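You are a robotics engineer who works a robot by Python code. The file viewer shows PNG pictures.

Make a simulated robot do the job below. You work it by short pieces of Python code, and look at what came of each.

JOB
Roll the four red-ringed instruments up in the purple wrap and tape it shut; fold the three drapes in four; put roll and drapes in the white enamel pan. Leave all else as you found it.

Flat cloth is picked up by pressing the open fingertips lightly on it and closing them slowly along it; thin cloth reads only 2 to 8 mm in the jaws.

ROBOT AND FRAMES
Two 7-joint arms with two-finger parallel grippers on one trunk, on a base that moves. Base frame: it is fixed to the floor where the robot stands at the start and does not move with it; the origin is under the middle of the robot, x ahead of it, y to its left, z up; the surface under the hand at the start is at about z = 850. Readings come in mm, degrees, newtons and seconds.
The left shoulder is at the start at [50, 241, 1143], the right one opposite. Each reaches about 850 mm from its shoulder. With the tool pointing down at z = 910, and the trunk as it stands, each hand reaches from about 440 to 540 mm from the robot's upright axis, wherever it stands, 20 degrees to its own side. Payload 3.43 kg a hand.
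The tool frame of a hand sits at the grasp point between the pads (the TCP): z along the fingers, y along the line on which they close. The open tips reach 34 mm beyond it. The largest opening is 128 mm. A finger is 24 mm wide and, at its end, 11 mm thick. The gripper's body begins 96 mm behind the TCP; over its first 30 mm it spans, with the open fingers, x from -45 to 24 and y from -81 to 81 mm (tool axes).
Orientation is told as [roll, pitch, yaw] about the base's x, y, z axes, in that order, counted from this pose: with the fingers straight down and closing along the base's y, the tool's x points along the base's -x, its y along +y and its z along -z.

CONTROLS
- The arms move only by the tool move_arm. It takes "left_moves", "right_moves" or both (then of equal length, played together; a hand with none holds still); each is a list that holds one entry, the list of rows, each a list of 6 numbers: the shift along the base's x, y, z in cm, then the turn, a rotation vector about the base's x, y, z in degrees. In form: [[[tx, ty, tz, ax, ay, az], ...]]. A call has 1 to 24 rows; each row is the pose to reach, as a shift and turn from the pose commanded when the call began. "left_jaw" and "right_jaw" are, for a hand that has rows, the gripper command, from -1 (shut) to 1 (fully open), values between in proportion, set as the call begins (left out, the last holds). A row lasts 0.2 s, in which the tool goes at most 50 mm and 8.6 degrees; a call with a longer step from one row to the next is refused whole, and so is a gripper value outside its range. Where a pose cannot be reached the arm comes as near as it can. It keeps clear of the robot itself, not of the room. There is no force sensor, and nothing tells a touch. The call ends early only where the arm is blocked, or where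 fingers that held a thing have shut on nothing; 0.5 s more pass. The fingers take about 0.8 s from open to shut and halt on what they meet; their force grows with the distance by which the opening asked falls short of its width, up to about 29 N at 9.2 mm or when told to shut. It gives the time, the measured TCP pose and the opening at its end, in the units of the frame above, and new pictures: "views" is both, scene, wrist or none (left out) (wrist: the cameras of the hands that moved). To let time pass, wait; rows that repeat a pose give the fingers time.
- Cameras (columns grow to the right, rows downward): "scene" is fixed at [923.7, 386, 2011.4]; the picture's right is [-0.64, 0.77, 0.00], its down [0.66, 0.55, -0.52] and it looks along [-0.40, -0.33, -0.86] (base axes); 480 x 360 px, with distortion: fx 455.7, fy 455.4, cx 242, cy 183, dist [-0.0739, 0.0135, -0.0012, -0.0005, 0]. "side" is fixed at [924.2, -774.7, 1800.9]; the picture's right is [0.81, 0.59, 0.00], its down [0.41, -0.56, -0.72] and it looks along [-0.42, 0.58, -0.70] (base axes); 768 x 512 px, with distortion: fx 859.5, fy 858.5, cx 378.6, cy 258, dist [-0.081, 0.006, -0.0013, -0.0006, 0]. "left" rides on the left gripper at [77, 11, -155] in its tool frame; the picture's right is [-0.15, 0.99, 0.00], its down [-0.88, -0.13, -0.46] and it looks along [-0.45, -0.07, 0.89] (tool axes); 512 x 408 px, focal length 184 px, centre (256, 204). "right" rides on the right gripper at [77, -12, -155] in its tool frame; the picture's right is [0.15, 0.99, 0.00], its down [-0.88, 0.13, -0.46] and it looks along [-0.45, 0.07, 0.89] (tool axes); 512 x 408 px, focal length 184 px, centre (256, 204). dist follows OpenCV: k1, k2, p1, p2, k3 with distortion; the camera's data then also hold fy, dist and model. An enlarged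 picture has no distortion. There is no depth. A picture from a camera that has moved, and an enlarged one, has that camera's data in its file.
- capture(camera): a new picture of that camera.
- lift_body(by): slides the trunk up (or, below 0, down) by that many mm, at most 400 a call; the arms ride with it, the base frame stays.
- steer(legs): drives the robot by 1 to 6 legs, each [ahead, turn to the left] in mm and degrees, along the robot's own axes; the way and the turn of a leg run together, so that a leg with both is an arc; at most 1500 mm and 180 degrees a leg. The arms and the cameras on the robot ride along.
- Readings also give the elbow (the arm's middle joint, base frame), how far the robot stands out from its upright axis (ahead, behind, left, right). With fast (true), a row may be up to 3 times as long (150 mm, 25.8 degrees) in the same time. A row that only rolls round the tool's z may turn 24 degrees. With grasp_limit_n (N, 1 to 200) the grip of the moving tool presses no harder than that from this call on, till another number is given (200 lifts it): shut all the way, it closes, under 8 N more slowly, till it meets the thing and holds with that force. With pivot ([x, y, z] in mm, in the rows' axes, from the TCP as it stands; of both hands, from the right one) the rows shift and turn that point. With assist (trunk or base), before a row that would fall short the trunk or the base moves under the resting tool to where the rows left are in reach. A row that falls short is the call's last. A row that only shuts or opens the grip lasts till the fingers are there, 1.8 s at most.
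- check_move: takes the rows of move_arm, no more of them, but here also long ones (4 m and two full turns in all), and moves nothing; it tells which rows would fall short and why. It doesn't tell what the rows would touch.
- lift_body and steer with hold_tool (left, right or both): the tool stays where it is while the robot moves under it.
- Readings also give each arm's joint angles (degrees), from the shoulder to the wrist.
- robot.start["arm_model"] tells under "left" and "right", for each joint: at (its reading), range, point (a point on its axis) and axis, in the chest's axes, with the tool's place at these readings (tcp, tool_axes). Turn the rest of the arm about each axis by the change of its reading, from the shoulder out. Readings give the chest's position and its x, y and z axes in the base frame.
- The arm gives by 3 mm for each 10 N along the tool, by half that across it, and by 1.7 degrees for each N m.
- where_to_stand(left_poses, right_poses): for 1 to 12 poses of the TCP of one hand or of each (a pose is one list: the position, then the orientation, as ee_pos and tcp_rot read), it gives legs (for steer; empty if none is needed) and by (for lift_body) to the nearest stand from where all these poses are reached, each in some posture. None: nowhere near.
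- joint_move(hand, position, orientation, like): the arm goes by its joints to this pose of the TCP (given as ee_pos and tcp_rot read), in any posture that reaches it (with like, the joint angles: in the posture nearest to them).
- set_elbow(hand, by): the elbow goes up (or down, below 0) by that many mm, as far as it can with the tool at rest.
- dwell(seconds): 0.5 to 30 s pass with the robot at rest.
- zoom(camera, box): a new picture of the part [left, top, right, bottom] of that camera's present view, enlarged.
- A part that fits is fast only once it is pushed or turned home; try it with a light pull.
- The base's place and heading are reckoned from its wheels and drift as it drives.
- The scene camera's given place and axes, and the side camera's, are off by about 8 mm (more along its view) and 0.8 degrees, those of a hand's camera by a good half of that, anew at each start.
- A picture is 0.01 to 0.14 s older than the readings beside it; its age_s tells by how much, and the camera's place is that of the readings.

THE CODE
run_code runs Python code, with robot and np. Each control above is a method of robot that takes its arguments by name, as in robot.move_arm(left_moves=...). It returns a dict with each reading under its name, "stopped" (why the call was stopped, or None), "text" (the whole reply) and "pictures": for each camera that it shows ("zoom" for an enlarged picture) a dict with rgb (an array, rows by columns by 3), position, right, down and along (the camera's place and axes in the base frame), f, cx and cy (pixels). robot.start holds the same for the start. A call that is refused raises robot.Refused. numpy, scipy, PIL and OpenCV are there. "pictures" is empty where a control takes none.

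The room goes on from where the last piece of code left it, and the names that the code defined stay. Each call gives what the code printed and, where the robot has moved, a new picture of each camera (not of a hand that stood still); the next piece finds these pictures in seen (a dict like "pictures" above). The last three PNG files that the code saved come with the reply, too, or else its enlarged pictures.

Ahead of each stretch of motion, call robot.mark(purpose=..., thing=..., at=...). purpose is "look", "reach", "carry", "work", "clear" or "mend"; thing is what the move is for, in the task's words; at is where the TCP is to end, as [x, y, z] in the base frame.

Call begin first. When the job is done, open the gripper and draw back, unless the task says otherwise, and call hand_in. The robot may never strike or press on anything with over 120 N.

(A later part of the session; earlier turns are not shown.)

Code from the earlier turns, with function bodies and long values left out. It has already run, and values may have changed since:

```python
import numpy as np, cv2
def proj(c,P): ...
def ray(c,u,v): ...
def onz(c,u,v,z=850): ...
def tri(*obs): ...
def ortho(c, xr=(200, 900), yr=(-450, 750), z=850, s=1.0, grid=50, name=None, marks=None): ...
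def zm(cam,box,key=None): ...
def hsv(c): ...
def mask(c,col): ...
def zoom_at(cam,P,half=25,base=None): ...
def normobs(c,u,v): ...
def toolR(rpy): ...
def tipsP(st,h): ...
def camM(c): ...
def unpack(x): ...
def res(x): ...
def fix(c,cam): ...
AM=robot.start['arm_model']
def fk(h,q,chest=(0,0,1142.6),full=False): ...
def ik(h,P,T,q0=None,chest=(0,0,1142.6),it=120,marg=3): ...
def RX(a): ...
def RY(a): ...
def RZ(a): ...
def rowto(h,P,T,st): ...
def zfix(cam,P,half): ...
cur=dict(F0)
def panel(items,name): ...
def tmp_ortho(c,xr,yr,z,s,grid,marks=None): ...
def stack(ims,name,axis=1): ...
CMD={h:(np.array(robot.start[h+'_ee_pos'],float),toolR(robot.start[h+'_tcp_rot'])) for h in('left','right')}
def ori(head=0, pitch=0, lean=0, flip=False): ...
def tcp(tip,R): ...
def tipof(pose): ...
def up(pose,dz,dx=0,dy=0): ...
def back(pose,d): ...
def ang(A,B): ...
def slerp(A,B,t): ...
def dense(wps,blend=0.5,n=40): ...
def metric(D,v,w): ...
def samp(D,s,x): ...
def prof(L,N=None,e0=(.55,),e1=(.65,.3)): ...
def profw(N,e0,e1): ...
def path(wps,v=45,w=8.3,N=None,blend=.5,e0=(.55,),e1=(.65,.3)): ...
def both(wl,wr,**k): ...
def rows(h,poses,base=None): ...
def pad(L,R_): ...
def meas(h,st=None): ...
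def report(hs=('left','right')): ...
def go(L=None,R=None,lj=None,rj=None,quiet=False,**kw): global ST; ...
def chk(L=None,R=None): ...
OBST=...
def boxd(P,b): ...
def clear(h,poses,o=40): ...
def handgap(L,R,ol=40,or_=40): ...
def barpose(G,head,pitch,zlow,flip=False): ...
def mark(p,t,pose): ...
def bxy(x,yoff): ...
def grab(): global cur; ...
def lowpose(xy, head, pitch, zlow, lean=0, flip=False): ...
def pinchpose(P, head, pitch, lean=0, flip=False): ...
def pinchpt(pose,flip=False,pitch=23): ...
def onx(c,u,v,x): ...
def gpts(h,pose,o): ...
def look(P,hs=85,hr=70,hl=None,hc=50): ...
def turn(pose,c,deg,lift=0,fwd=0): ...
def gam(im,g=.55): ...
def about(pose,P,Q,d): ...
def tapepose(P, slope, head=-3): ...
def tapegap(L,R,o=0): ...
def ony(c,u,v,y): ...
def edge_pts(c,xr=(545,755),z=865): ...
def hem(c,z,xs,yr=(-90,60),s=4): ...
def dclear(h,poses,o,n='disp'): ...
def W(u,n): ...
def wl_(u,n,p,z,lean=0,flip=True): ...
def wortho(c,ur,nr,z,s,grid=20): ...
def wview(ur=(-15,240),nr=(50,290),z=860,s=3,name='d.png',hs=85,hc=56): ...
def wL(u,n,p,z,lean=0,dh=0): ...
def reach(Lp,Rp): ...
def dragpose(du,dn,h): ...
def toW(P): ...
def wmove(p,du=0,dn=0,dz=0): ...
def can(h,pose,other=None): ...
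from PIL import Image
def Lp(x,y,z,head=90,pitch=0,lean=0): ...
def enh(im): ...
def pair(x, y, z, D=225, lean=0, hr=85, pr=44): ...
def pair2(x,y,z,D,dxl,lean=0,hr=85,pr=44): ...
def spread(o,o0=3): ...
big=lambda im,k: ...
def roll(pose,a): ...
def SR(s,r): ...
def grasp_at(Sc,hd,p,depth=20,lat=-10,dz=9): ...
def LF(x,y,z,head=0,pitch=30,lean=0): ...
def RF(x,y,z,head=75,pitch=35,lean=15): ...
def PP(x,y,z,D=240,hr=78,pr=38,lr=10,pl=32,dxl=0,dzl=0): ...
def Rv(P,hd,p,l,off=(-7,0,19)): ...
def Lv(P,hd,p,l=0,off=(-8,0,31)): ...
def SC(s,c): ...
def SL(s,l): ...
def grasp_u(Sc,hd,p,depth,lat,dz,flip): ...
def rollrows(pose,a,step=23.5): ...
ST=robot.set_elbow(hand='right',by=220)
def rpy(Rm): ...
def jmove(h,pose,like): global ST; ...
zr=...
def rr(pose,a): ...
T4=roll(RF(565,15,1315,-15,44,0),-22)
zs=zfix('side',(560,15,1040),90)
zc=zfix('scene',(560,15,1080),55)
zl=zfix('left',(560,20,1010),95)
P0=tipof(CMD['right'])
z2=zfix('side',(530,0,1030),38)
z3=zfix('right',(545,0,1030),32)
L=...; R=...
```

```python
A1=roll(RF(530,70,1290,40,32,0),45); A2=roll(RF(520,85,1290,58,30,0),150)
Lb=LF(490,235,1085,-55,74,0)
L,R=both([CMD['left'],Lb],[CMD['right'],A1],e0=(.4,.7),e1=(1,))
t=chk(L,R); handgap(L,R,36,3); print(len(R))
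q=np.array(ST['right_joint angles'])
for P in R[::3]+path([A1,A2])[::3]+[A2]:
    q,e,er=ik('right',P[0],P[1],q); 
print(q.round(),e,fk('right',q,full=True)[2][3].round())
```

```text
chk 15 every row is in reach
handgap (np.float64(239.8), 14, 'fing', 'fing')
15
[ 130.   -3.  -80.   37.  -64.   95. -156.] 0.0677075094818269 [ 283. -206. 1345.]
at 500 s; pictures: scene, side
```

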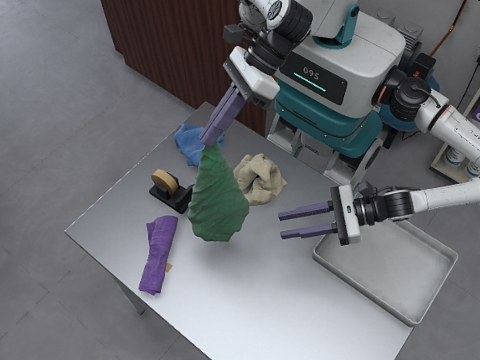

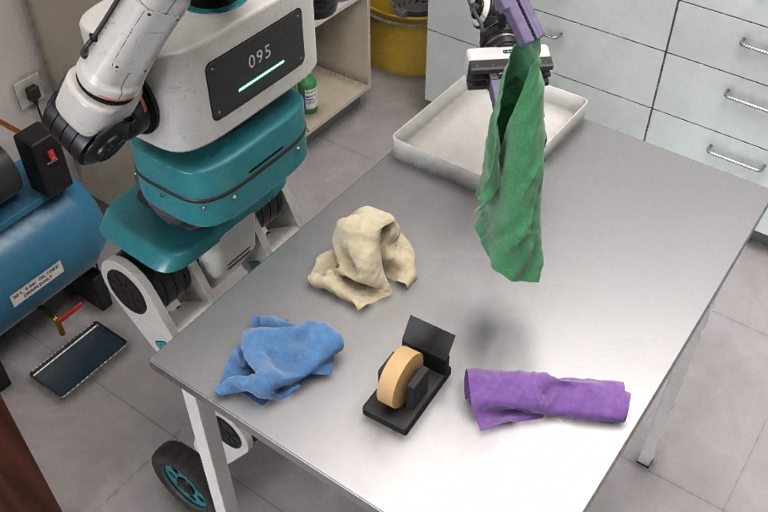

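```python
grab()
from PIL import Image
Image.fromarray(cur['side']['rgb']).save('/tmp/a.png')
Image.fromarray(cur['scene']['rgb']).resize((960,720),Image.LANCZOS).save('/tmp/b.png')
Image.fromarray(cur['left']['rgb']).resize((1024,816),Image.LANCZOS).save('/tmp/c.png')
```

```text
at 500 s; pictures: a.png, b.png, c.png
```

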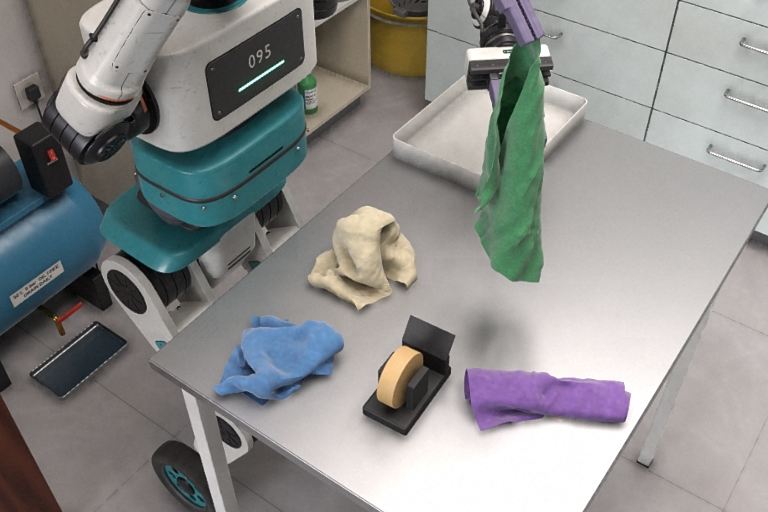

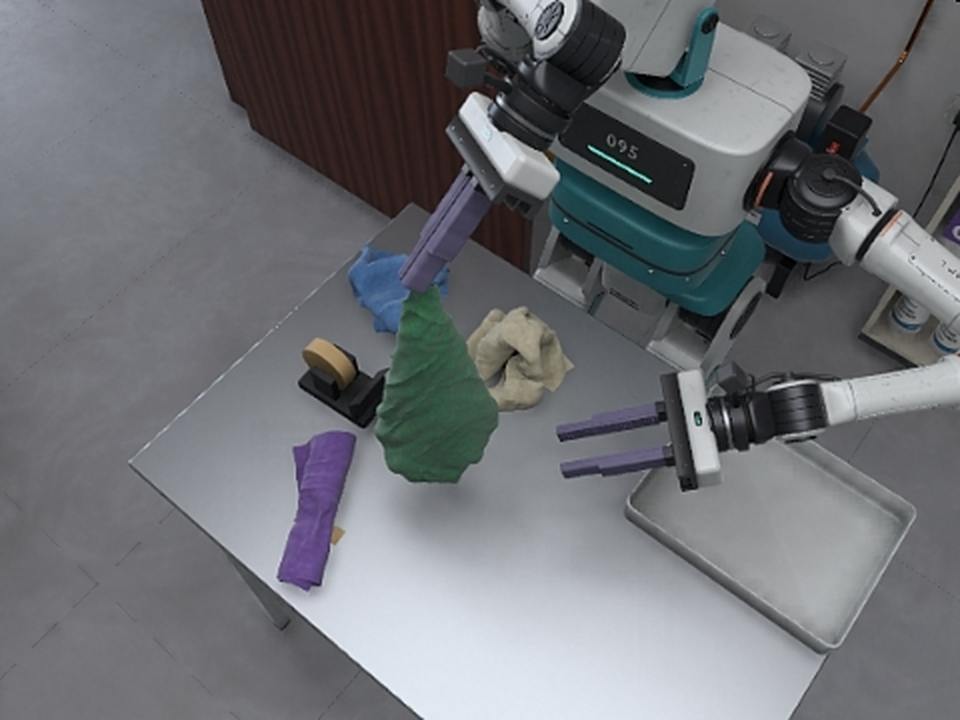

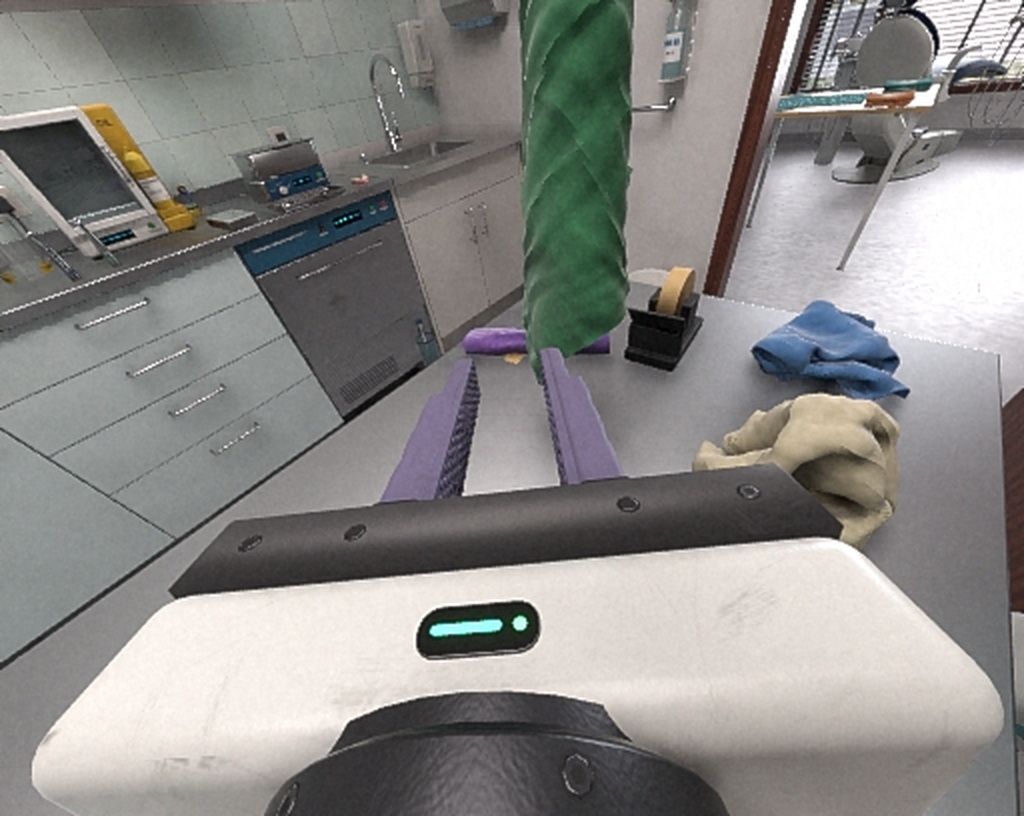

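```python
zs=zfix('side',(555,0,1110),165); zc=zfix('scene',(555,0,1110),75)
print(zs['rgb'].shape,zc['rgb'].shape)
def crop_save(im,name,k=1.5):
    Image.fromarray(im).resize((int(im.shape[1]*k),int(im.shape[0]*k)),Image.LANCZOS).save(name)
crop_save(zs['rgb'],'/tmp/a.png',1.6); crop_save(zc['rgb'],'/tmp/b.png',2.4); crop_save(cur['right']['rgb'],'/tmp/c.png',2)
print(OBST)
```

```text
(512, 768, 3) (358, 480, 3)
{'disp': ((495, 572), (-242, -115), (850, 950)), 'pan': ((205, 442), (238, 566), (850, 902)), 'beige': ((280, 425), (-95, 62), (850, 932)), 'blue': ((270, 440), (-320, -160), (850, 915))}
at 500 s; pictures: a.png, b.png, c.png
```

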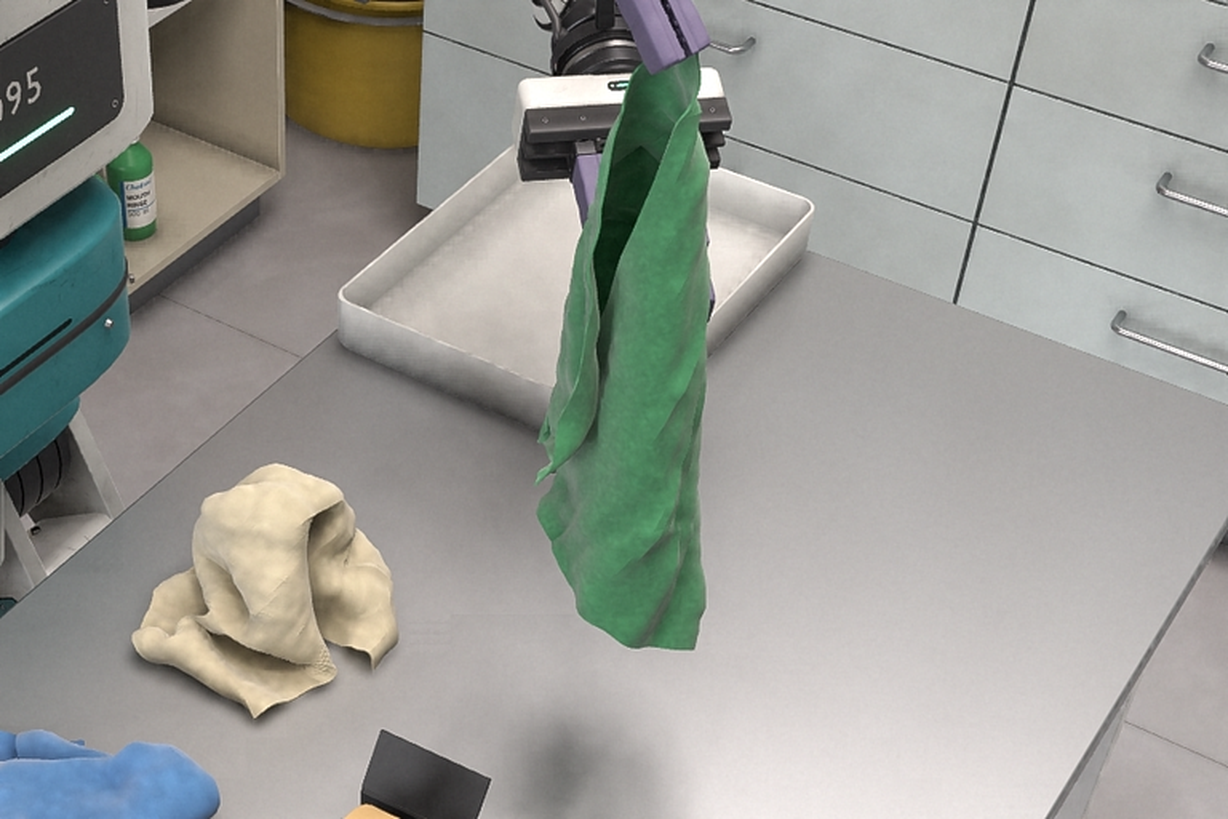

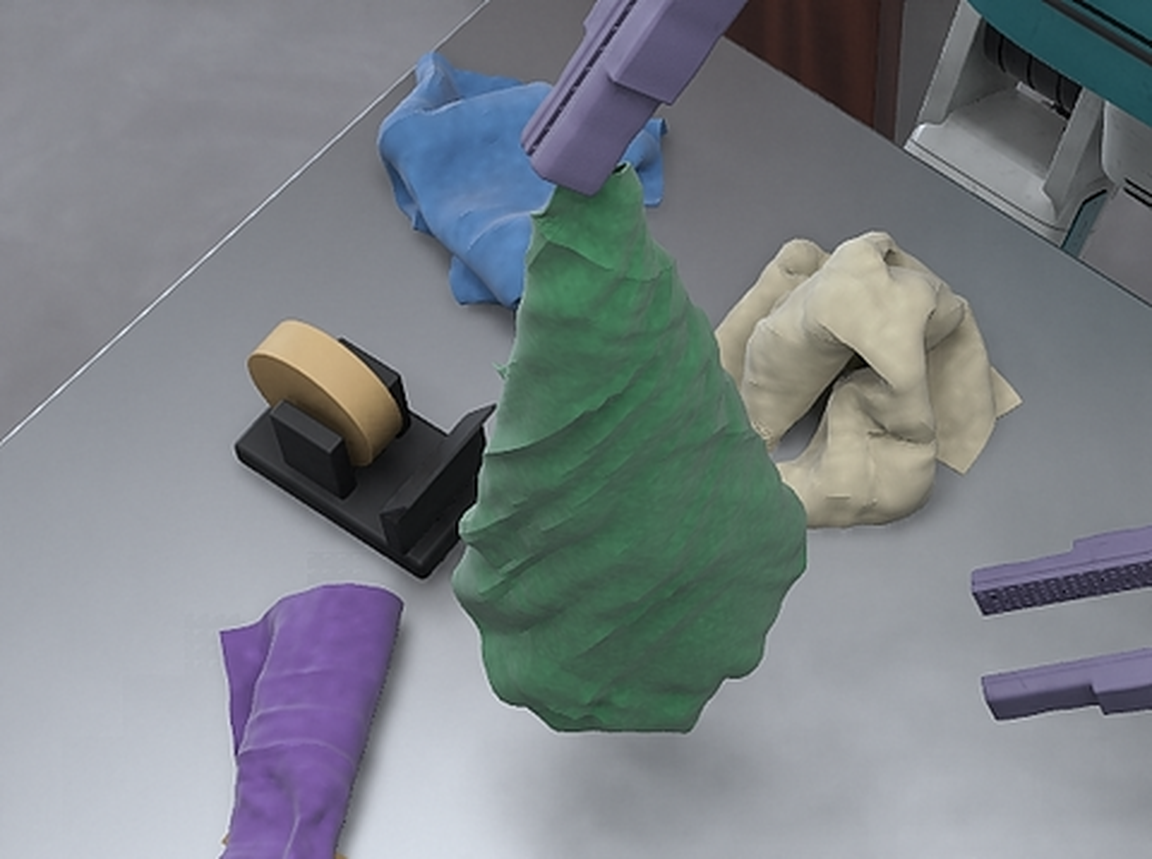

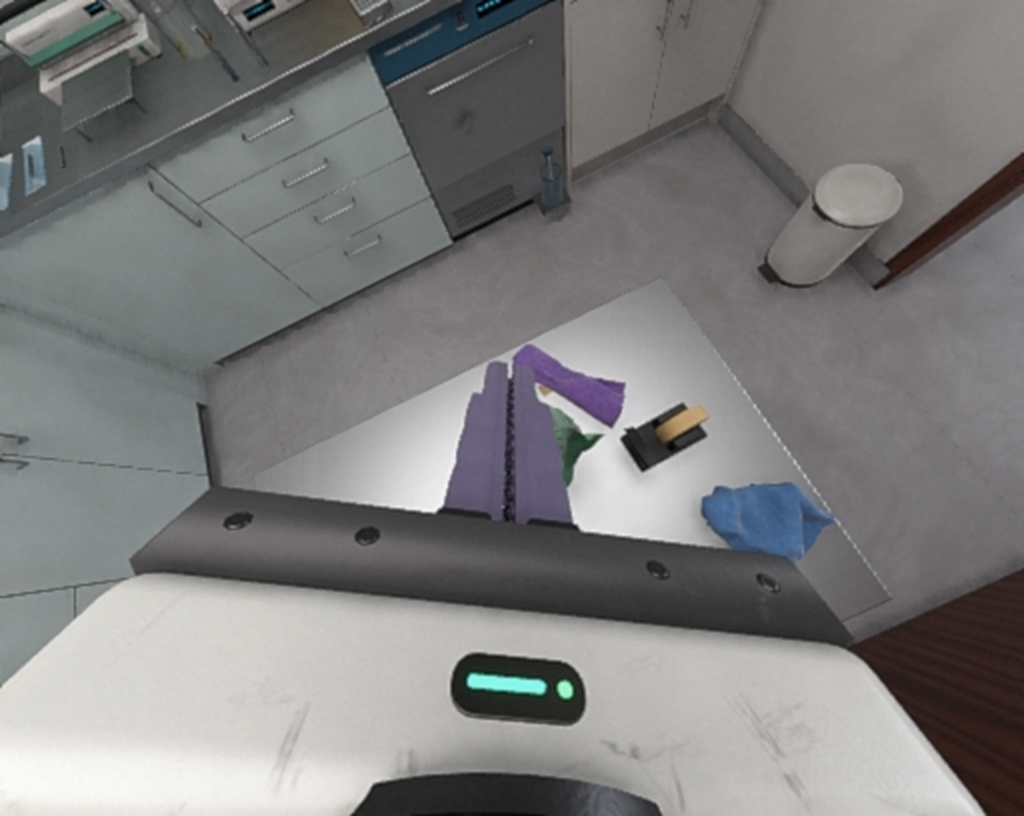

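```python
print(AM['right']['range'])
A1=roll(RF(530,70,1290,40,32,0),45); A2=roll(RF(520,85,1290,58,30,0),150); Lb=LF(490,235,1085,-55,74)
Rr=path([CMD['right'],A1,A2]); Ll=path([CMD['left'],Lb])
print(len(Rr),len(Ll))
q=np.array(ST['right_joint angles'])
for p in Rr[::3]+[Rr[-1]]:
    q,e,a=ik('right',p[0],p[1],q); print(np.round(q).astype(int),round(e,1),round(a,1),fk('right',q,full=True)[2][3].round())
handgap(Ll,Rr,36,2)
chk(Ll,Rr[:17])
```

```text
[[-66.0, 170.0], [-23.0, 147.0], [-147.0, 147.0], [2.0, 144.0], [-164.0, 164.0], [-115.0, 115.0], [-172.0, 172.0]]
30 4
[ 150  -11 -117   47  -63   87   80] 0.0 0.0 [ 209. -162. 1398.]
[ 151   -3 -113   59  -64   79   62] 0.0 0.0 [ 208. -205. 1408.]
[ 148    3 -107   64  -65   75   39] 0.0 0.0 [ 219. -236. 1403.]
[ 144    6 -102   63  -63   76   12] 0.0 0.0 [ 236. -252. 1392.]
[140   6 -97  60 -62  78 -15] 0.0 0.0 [ 251. -255. 1379.]
[137   5 -92  56 -61  82 -42] 0.0 0.0 [ 264. -250. 1368.]
[134   4 -89  52 -61  85 -68] 0.0 0.0 [ 272. -242. 1360.]
[132   3 -85  49 -62  88 -94] 0.0 0.0 [ 278. -236. 1354.]
[ 131    1  -83   45  -63   90 -120] 0.0 0.0 [ 282. -227. 1348.]
[ 130   -2  -80   40  -64   94 -147] 0.0 0.0 [ 283. -212. 1345.]
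[ 130   -3  -80   37  -64   95 -156] 0.0 0.0 [ 283. -206. 1345.]
handgap (np.float64(231.4), 29, 'fing', 'fing')
chk 17 every row is in reach
at 500 s; pictures: scene, side
```

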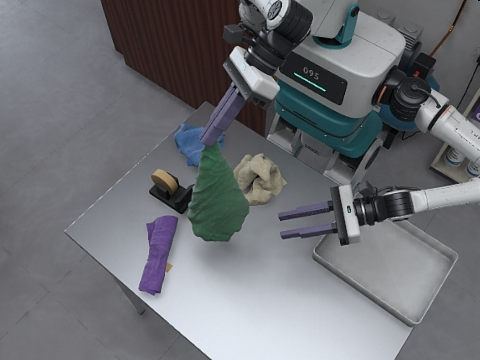

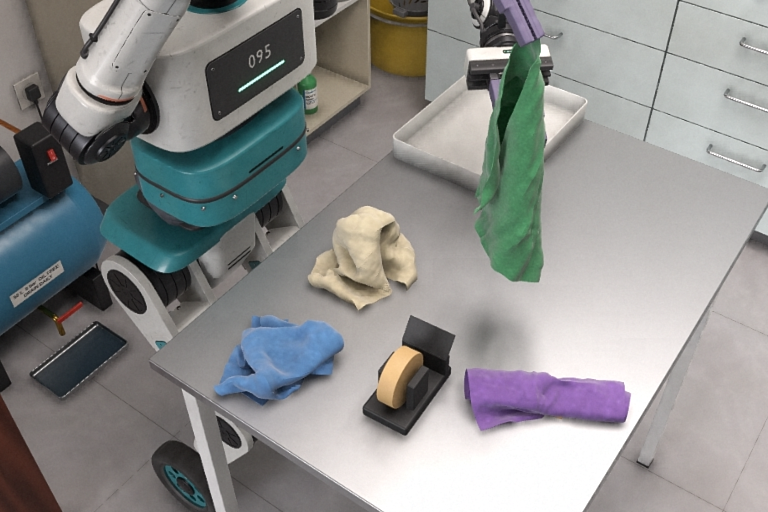

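```python
Ll=path([CMD['left'],Lb],N=12)
mark('carry','green drape',A2)
go(Ll,Rr); print(ST['right_elbow'])
robot.dwell(seconds=2.0)
def look3(P,hs=165,hc=75):
    global zs,zc,zl,zr
    grab(); zs=zfix('side',P,hs); zc=zfix('scene',P,hc); zl=cur['left']; zr=cur['right']
    crop_save(zs['rgb'],'/tmp/a.png',1.5); crop_save(zc['rgb'],'/tmp/b.png',2.4); crop_save(cur['left']['rgb'],'/tmp/c.png',2)
look3((520,85,1100))
```

```text
t 507.5 rows 30 chest z 1142.2
  left tip [ 490.2  235.2 1084.9] err [ 0.1  0.1 -0.1] 0.3 open 36.3 q [77, 92, -74, 116, -31, 36, -61]
  right tip [ 520.6   85.  1289.7] err [ 0.7  0.  -0.2] 0.3 open 1.9 q [130, -4, -78, 36, -66, 96, -156]
[283.9, -201.9, 1343.0]
at 510 s; pictures: scene, right, left, side, a.png, b.png, c.png
```

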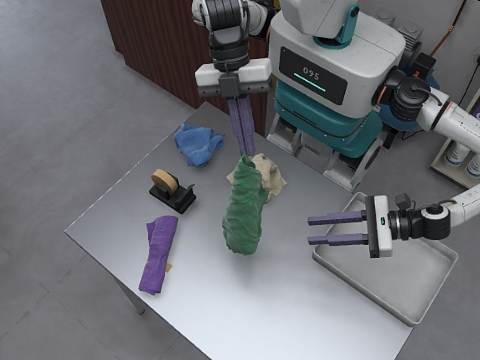

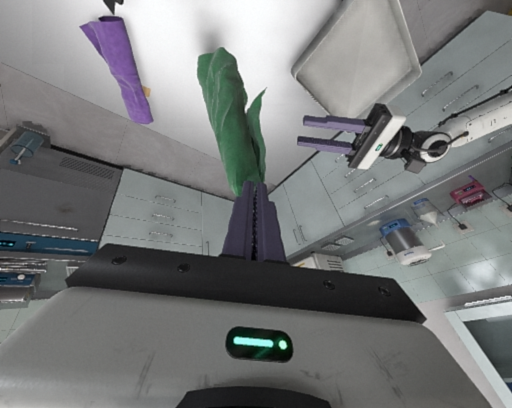

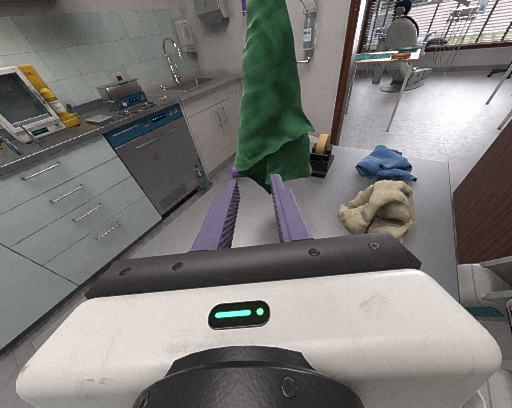

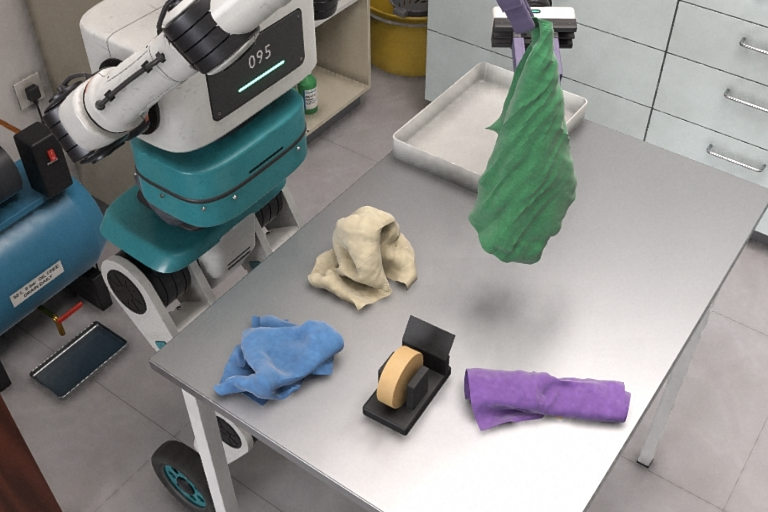

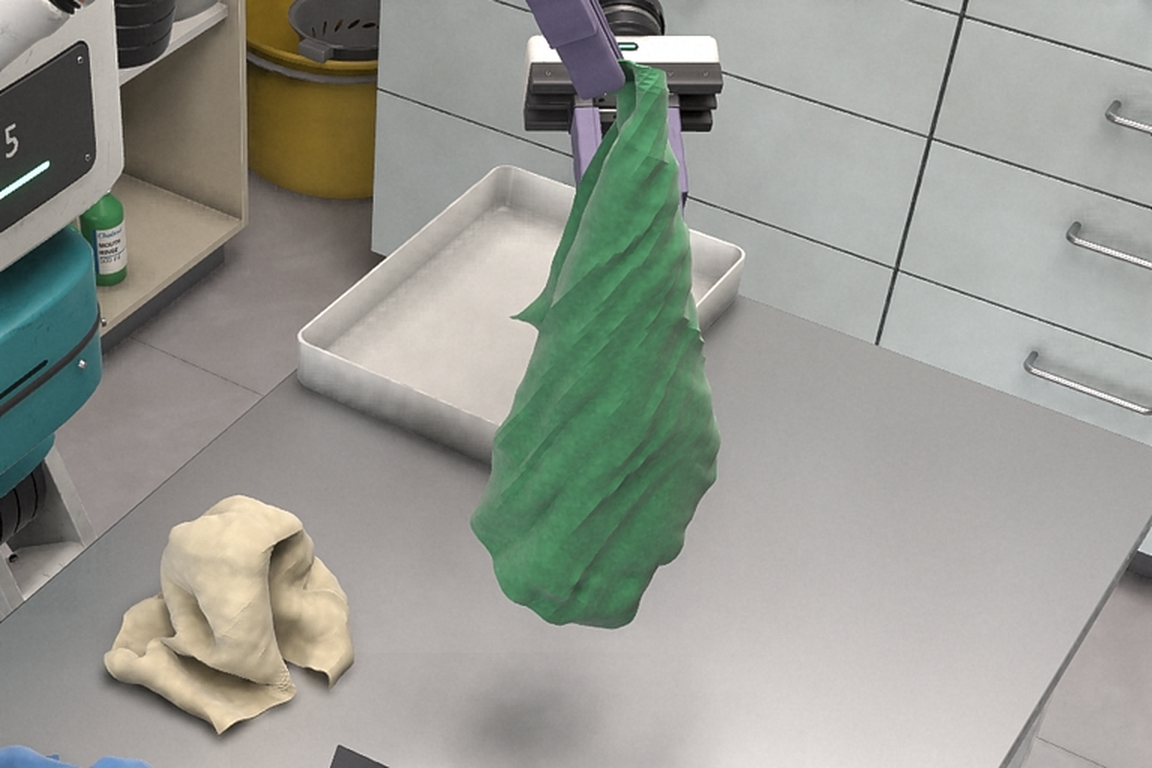

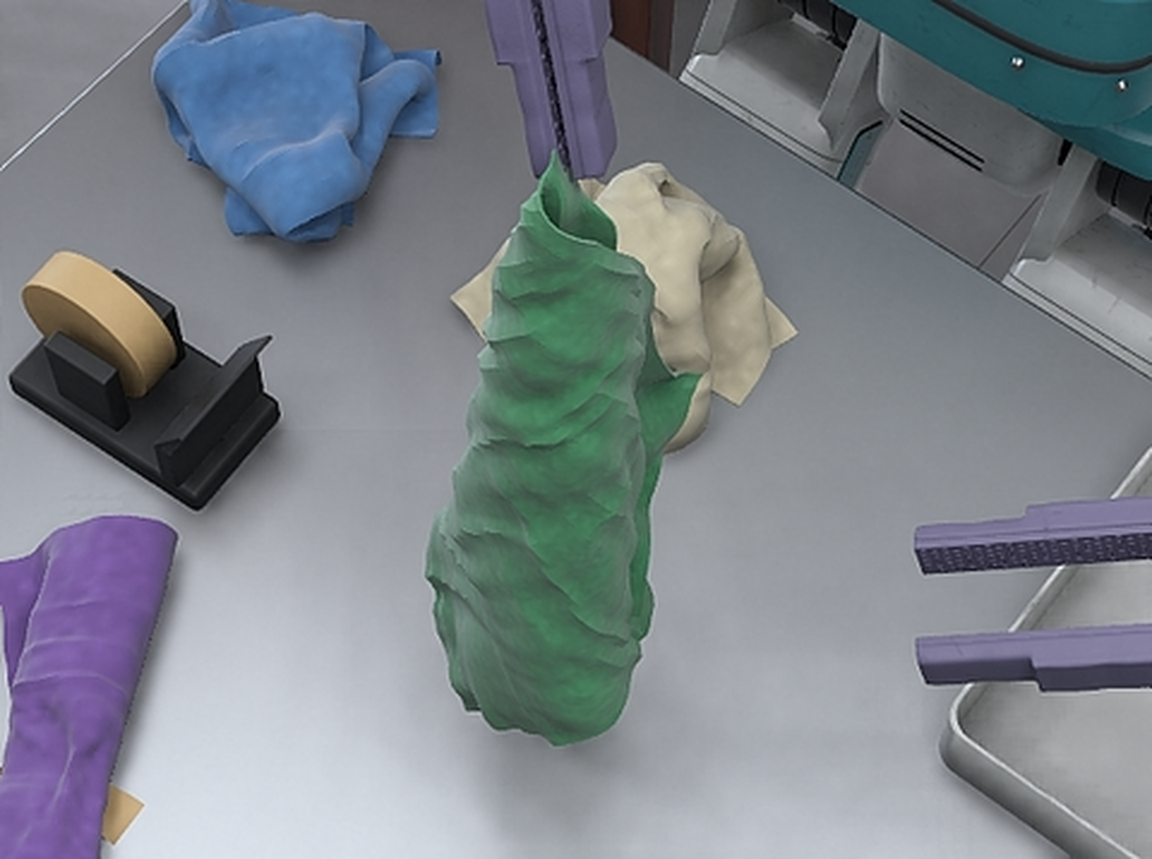

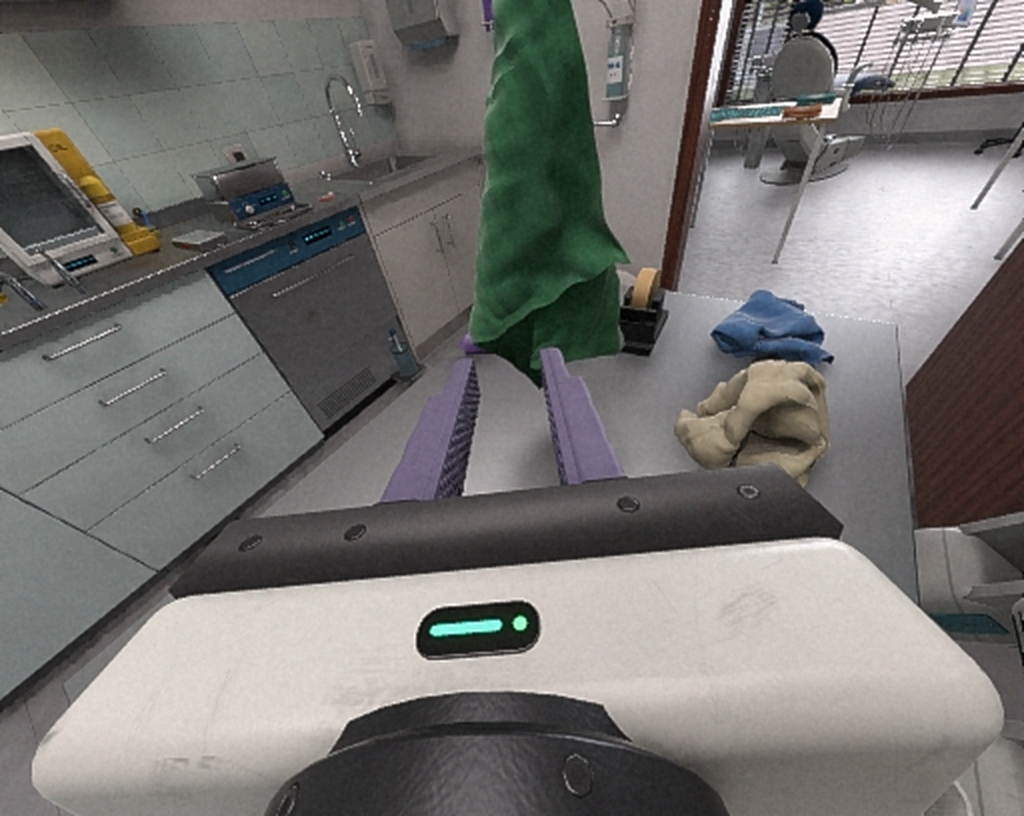

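```python
def T4(s=None,c=None,l=None,r=None):
    o=[]
    if s: o.append((zs,s[0]/1.5,s[1]/1.5))
    if c: o.append((zc,c[0]/2.4,c[1]/2.4))
    if l: o.append((zl,l[0]/2,l[1]/2))
    if r: o.append((zr,r[0],r[1]))
    return tri(*o)
print(T4((510,317),(703,376),(630,262),(267,87)))
print(T4((510,317),(703,376)))
Sc=T4((510,317),(703,376),(630,262))[0]
zr2=zm('right',[185,35,305,200]); zl2=zm('left',[215,20,345,210])
stack([zr2['rgb'],zl2['rgb']],'/tmp/a.png')
z1=zfix('side',Sc+[15,0,20],50); z2=zfix('scene',Sc+[15,0,20],28)
stack([z1['rgb'],np.array(Image.fromarray(z2['rgb']).resize((690,512)))],'/tmp/b.png')
import os
print(zr2['rgb'].shape,zl2['rgb'].shape,z1['rgb'].shape,z2['rgb'].shape)
```

```text
(array([ 466.4,  110.2, 1098.8]), array([1.2, 0.9, 0.9, 1.6]))
(array([ 466.2,  109.2, 1098.3]), array([0.4, 0.4]))
(408, 512, 3) (408, 512, 3) (512, 768, 3) (358, 480, 3)
at 510 s; pictures: a.png, b.png
```

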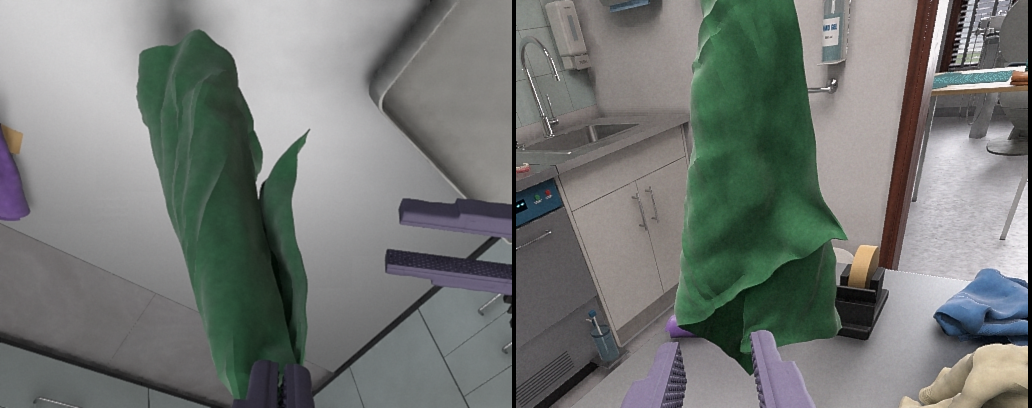

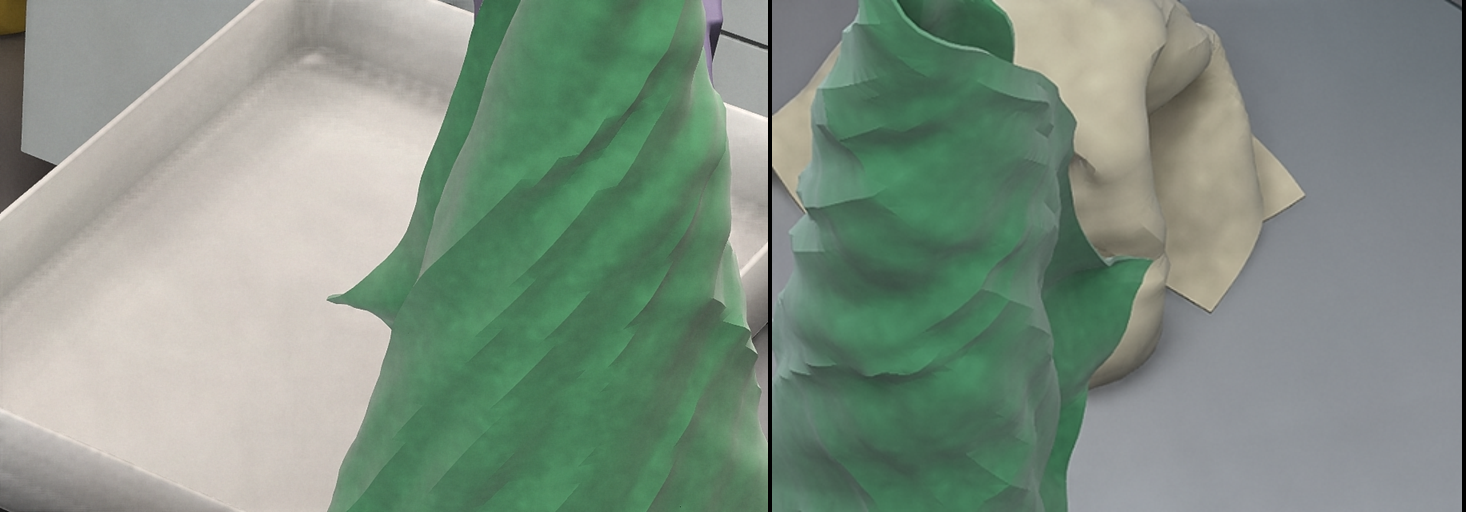

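```python
def on_plane_pts(c,uv,c2,uvs2):
    # match point uv in c to polyline uvs2 in c2 by least residual
    best=None
    uvs2=np.array(uvs2,float)
    for i in range(len(uvs2)-1):
        for t in np.linspace(0,1,30):
            p=uvs2[i]*(1-t)+uvs2[i+1]*t; P,r=tri((c,*uv),(c2,*p))
            if best is None or r.sum()<best[1]: best=(P,r.sum(),p.round(0))
    return best
k=np.array([480/690,358/512])
sc260=np.array([(1152-772,259),(1125-772,259),(1108-772,263),(1090-772,240),(1075-772,190),(1073-772,150)])*k
sc320=np.array([(1152-772,259),(1138-772,295),(1128-772,330),(1105-772,365),(1088-772,388),(1080-772,440),(1067-772,480)])*k
for uv in [(840-516,228),(825-516,210),(815-516,190),(812-516,150)]: print('260',on_plane_pts(zl2,uv,z2,sc260))
for uv in [(830-516,240),(810-516,253),(785-516,263),(770-516,280),(745-516,290)]: print('320',on_plane_pts(zl2,uv,z2,sc320))
sd260=[(327,298),(345,292),(375,270),(405,245),(420,200),(440,140)]
sd320=[(327,298),(350,306),(375,313),(392,328)]
for uv in [(840-516,228),(825-516,210),(815-516,190),(812-516,150)]: print('260s',on_plane_pts(zl2,uv,z1,sd260))
for uv in [(830-516,240),(810-516,253),(785-516,263)]: print('320s',on_plane_pts(zl2,uv,z1,sd320))
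```

```text
260 (array([ 476.8,  103. , 1104. ]), np.float64(1.4), array([235., 184.]))
260 (array([ 484.6,  107.8, 1117.3]), np.float64(3.8), array([235., 184.]))
260 (array([ 490.5,  111.4, 1129.9]), np.float64(3.0), array([234., 184.]))
260 (array([ 495.7,  108.6, 1149.8]), np.float64(0.2), array([220., 165.]))
320 (array([ 479.8,  113.6, 1099.7]), np.float64(0.2), array([253., 213.]))
320 (array([ 493. ,  115. , 1089.9]), np.float64(0.0), array([233., 254.]))
320 (array([ 509.6,  120. , 1082.7]), np.float64(0.2), array([215., 303.]))
320 (array([ 518.8,  123.3, 1071. ]), np.float64(3.4), array([205., 336.]))
320 (array([ 526.6,  131.3, 1072.3]), np.float64(22.2), array([205., 336.]))
260s (array([ 474.5,  111.5, 1107.1]), np.float64(0.0), array([363., 279.]))
260s (array([ 483.4,  115.3, 1118.9]), np.float64(0.2), array([402., 248.]))
260s (array([ 479.5,  139.9, 1138.5]), np.float64(1.0), array([440., 140.]))
260s (array([ 489.9,  119.4, 1152.7]), np.float64(2.0), array([439., 142.]))
320s (array([ 481.1,  110.4, 1098.2]), np.float64(0.0), array([379., 316.]))
320s (array([ 487.2,  117. , 1092. ]), np.float64(9.0), array([392., 328.]))
320s (array([ 492.4,  125.5, 1088.7]), np.float64(25.6), array([392., 328.]))
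at 510 s; pictures: none, as the robot has not moved
```

```python
for h in ['left','right']:
    p,R,pts,axs=fk(h,ST[h+'_joint angles'],full=True); print(h,pts.round(0).tolist(),p.round(0))
def ikbest(h,pose,n=12,seed=0,q0=None):
    rng=np.random.default_rng(seed); rg=np.array(AM[h]['range']); best=None
    for i in range(n):
        q=np.array(ST[h+'_joint angles'] if q0 is None else q0) if i==0 else rng.uniform(rg[:,0]*.7,rg[:,1]*.7)
        q,e,a=ik(h,pose[0],pose[1],q,it=80)
        if e<1 and a<.5: return q
    return None
for h,hd in [('left',-90),('right',90)]:
  for pt in [0,12,25]:
    out=[]
    for y in [-100,0,80,160,240,320]:
        xm=None
        for x in range(700,300,-20):
            if ikbest(h,Lp(x,y,852,hd,pt),n=3) is not None or ikbest(h,LF(x,y,852,hd,pt),n=3) is not None: xm=x;break
        out.append((y,xm))
    print(h,pt,out)
```

```text
left [[50.0, 177.0, 1143.0], [50.0, 241.0, 1143.0], [47.0, 334.0, 1143.0], [59.0, 552.0, 1146.0], [155.0, 531.0, 1151.0], [341.0, 447.0, 1160.0], [371.0, 404.0, 1145.0]] [ 471.  262. 1095.]
right [[50.0, -177.0, 1143.0], [50.0, -241.0, 1143.0], [121.0, -235.0, 1202.0], [284.0, -202.0, 1343.0], [345.0, -157.0, 1405.0], [450.0, -29.0, 1524.0], [464.0, -6.0, 1477.0]] [ 512.   71. 1320.]
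left 0 [(-100, 540), (0, 600), (80, 640), (160, 640), (240, 660), (320, 640)]
left 12 [(-100, 580), (0, 620), (80, 640), (160, 660), (240, 660), (320, 640)]
left 25 [(-100, 600), (0, 640), (80, 660), (160, 660), (240, 640), (320, 620)]
right 0 [(-100, 640), (0, 600), (80, 560), (160, 440), (240, None), (320, None)]
right 12 [(-100, 640), (0, 620), (80, 600), (160, 540), (240, 360), (320, None)]
right 25 [(-100, 660), (0, 640), (80, 620), (160, 580), (240, 500), (320, None)]
at 510 s; pictures: none, as the robot has not moved
```

```python
A3=roll(RF(560,90,1290,18,30,0),150); Lc=LF(484,182,1112,-35,76)
L,R=both([CMD['left'],Lc],[CMD['right'],A3],v=30,w=5.5)
t=chk(L,R)
if 'every row' in t:
    mark('reach','green drape',Lc); go(L,R); print(ST['right_elbow'],ST['left_elbow']); robot.dwell(seconds=2.0)
    look3((545,110,1100))
```

```text
chk 9 right hand would fall short: row 7, 8, 9 (row 7: the arm would meet the robot's body; short by 4.0 mm and 5.0 degrees; the last pose is in reach with the trunk moved by 50.0 mm; with assist the robot looks for a place from which the rows are in reach)
at 510 s; pictures: scene, side
```

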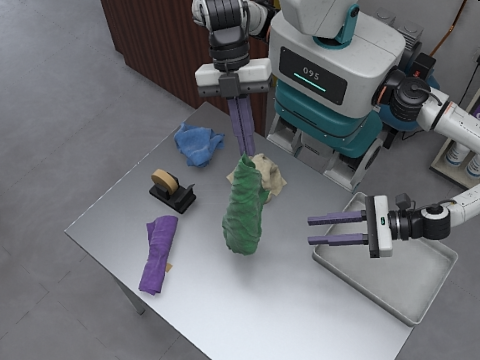

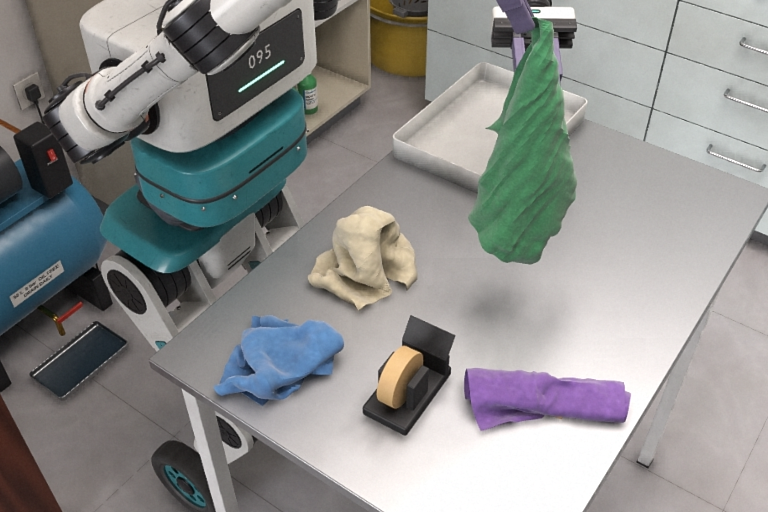

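```python
for (x,y,z,hd,p) in [(560,55,1290,18,30),(555,60,1285,20,32),(560,45,1285,18,34),(550,70,1280,22,30)]:
    A3=roll(RF(x,y,z,hd,p,0),150); Lc=LF(x-76,y+92,z-178,-35,76)
    L,R=both([CMD['left'],Lc],[CMD['right'],A3],v=30,w=5.5); print((x,y,z,hd,p)); chk(L,R)
    print(can('left',LF(x-8,y+42,z-186,-35,76),A3))
```

```text
(560, 55, 1290, 18, 30)
chk 9 every row is in reach
ok
(555, 60, 1285, 20, 32)
chk 9 every row is in reach
ok
(560, 45, 1285, 18, 34)
chk 9 every row is in reach
ok
(550, 70, 1280, 22, 30)
chk 9 left hand would fall short: row 9 (row 9: joint 4 at its end (1 is at the shoulder); short by 3.0 mm and 1.0 degrees; the last pose is in reach with the trunk moved by -50.0 mm; with assist the robot looks for a place from which the rows are in reach)
ok
at 510 s; pictures: scene, side
```

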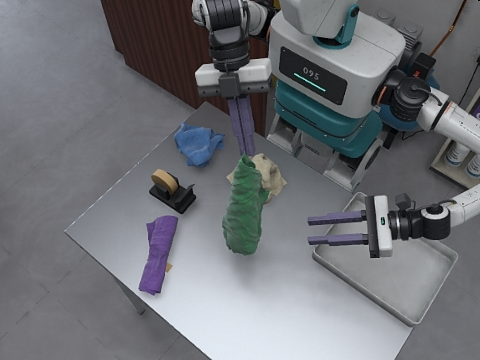

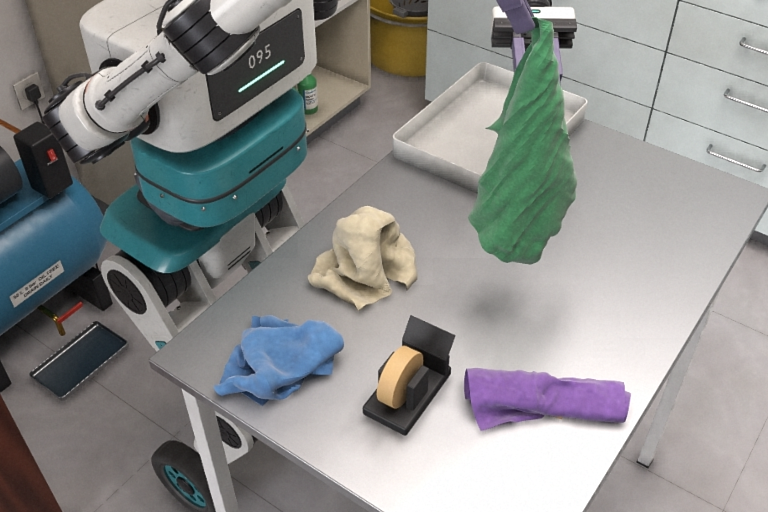

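```python
A3=roll(RF(565,55,1290,18,30,0),150); Lc=LF(492,146,1112,-36,76)
L,R=both([CMD['left'],Lc],[CMD['right'],A3],v=30,w=5.5)
t=chk(L,R)
if 'every row' in t:
    mark('reach','green drape',Lc); go(L,R); print(ST['right_elbow'],ST['left_elbow']); robot.dwell(seconds=2.0)
    look3((550,75,1100))
```

```text
chk 9 every row is in reach
t 512.2 rows 9 chest z 1143.1
  left tip [ 492.4  145.4 1112.5] err [ 0.4 -0.6  0.5] 0.2 open 36.3 q [82, 82, -73, 141, -132, 31, 50]
  right tip [ 565.3   54.6 1290.1] err [ 0.3 -0.3  0.1] 0.1 open 1.9 q [135, -10, -91, 30, -72, 96, -123]
[264.0, -166.0, 1355.0] [111.0, 546.0, 1141.0]
at 515 s; pictures: scene, right, left, side, a.png, b.png, c.png
```

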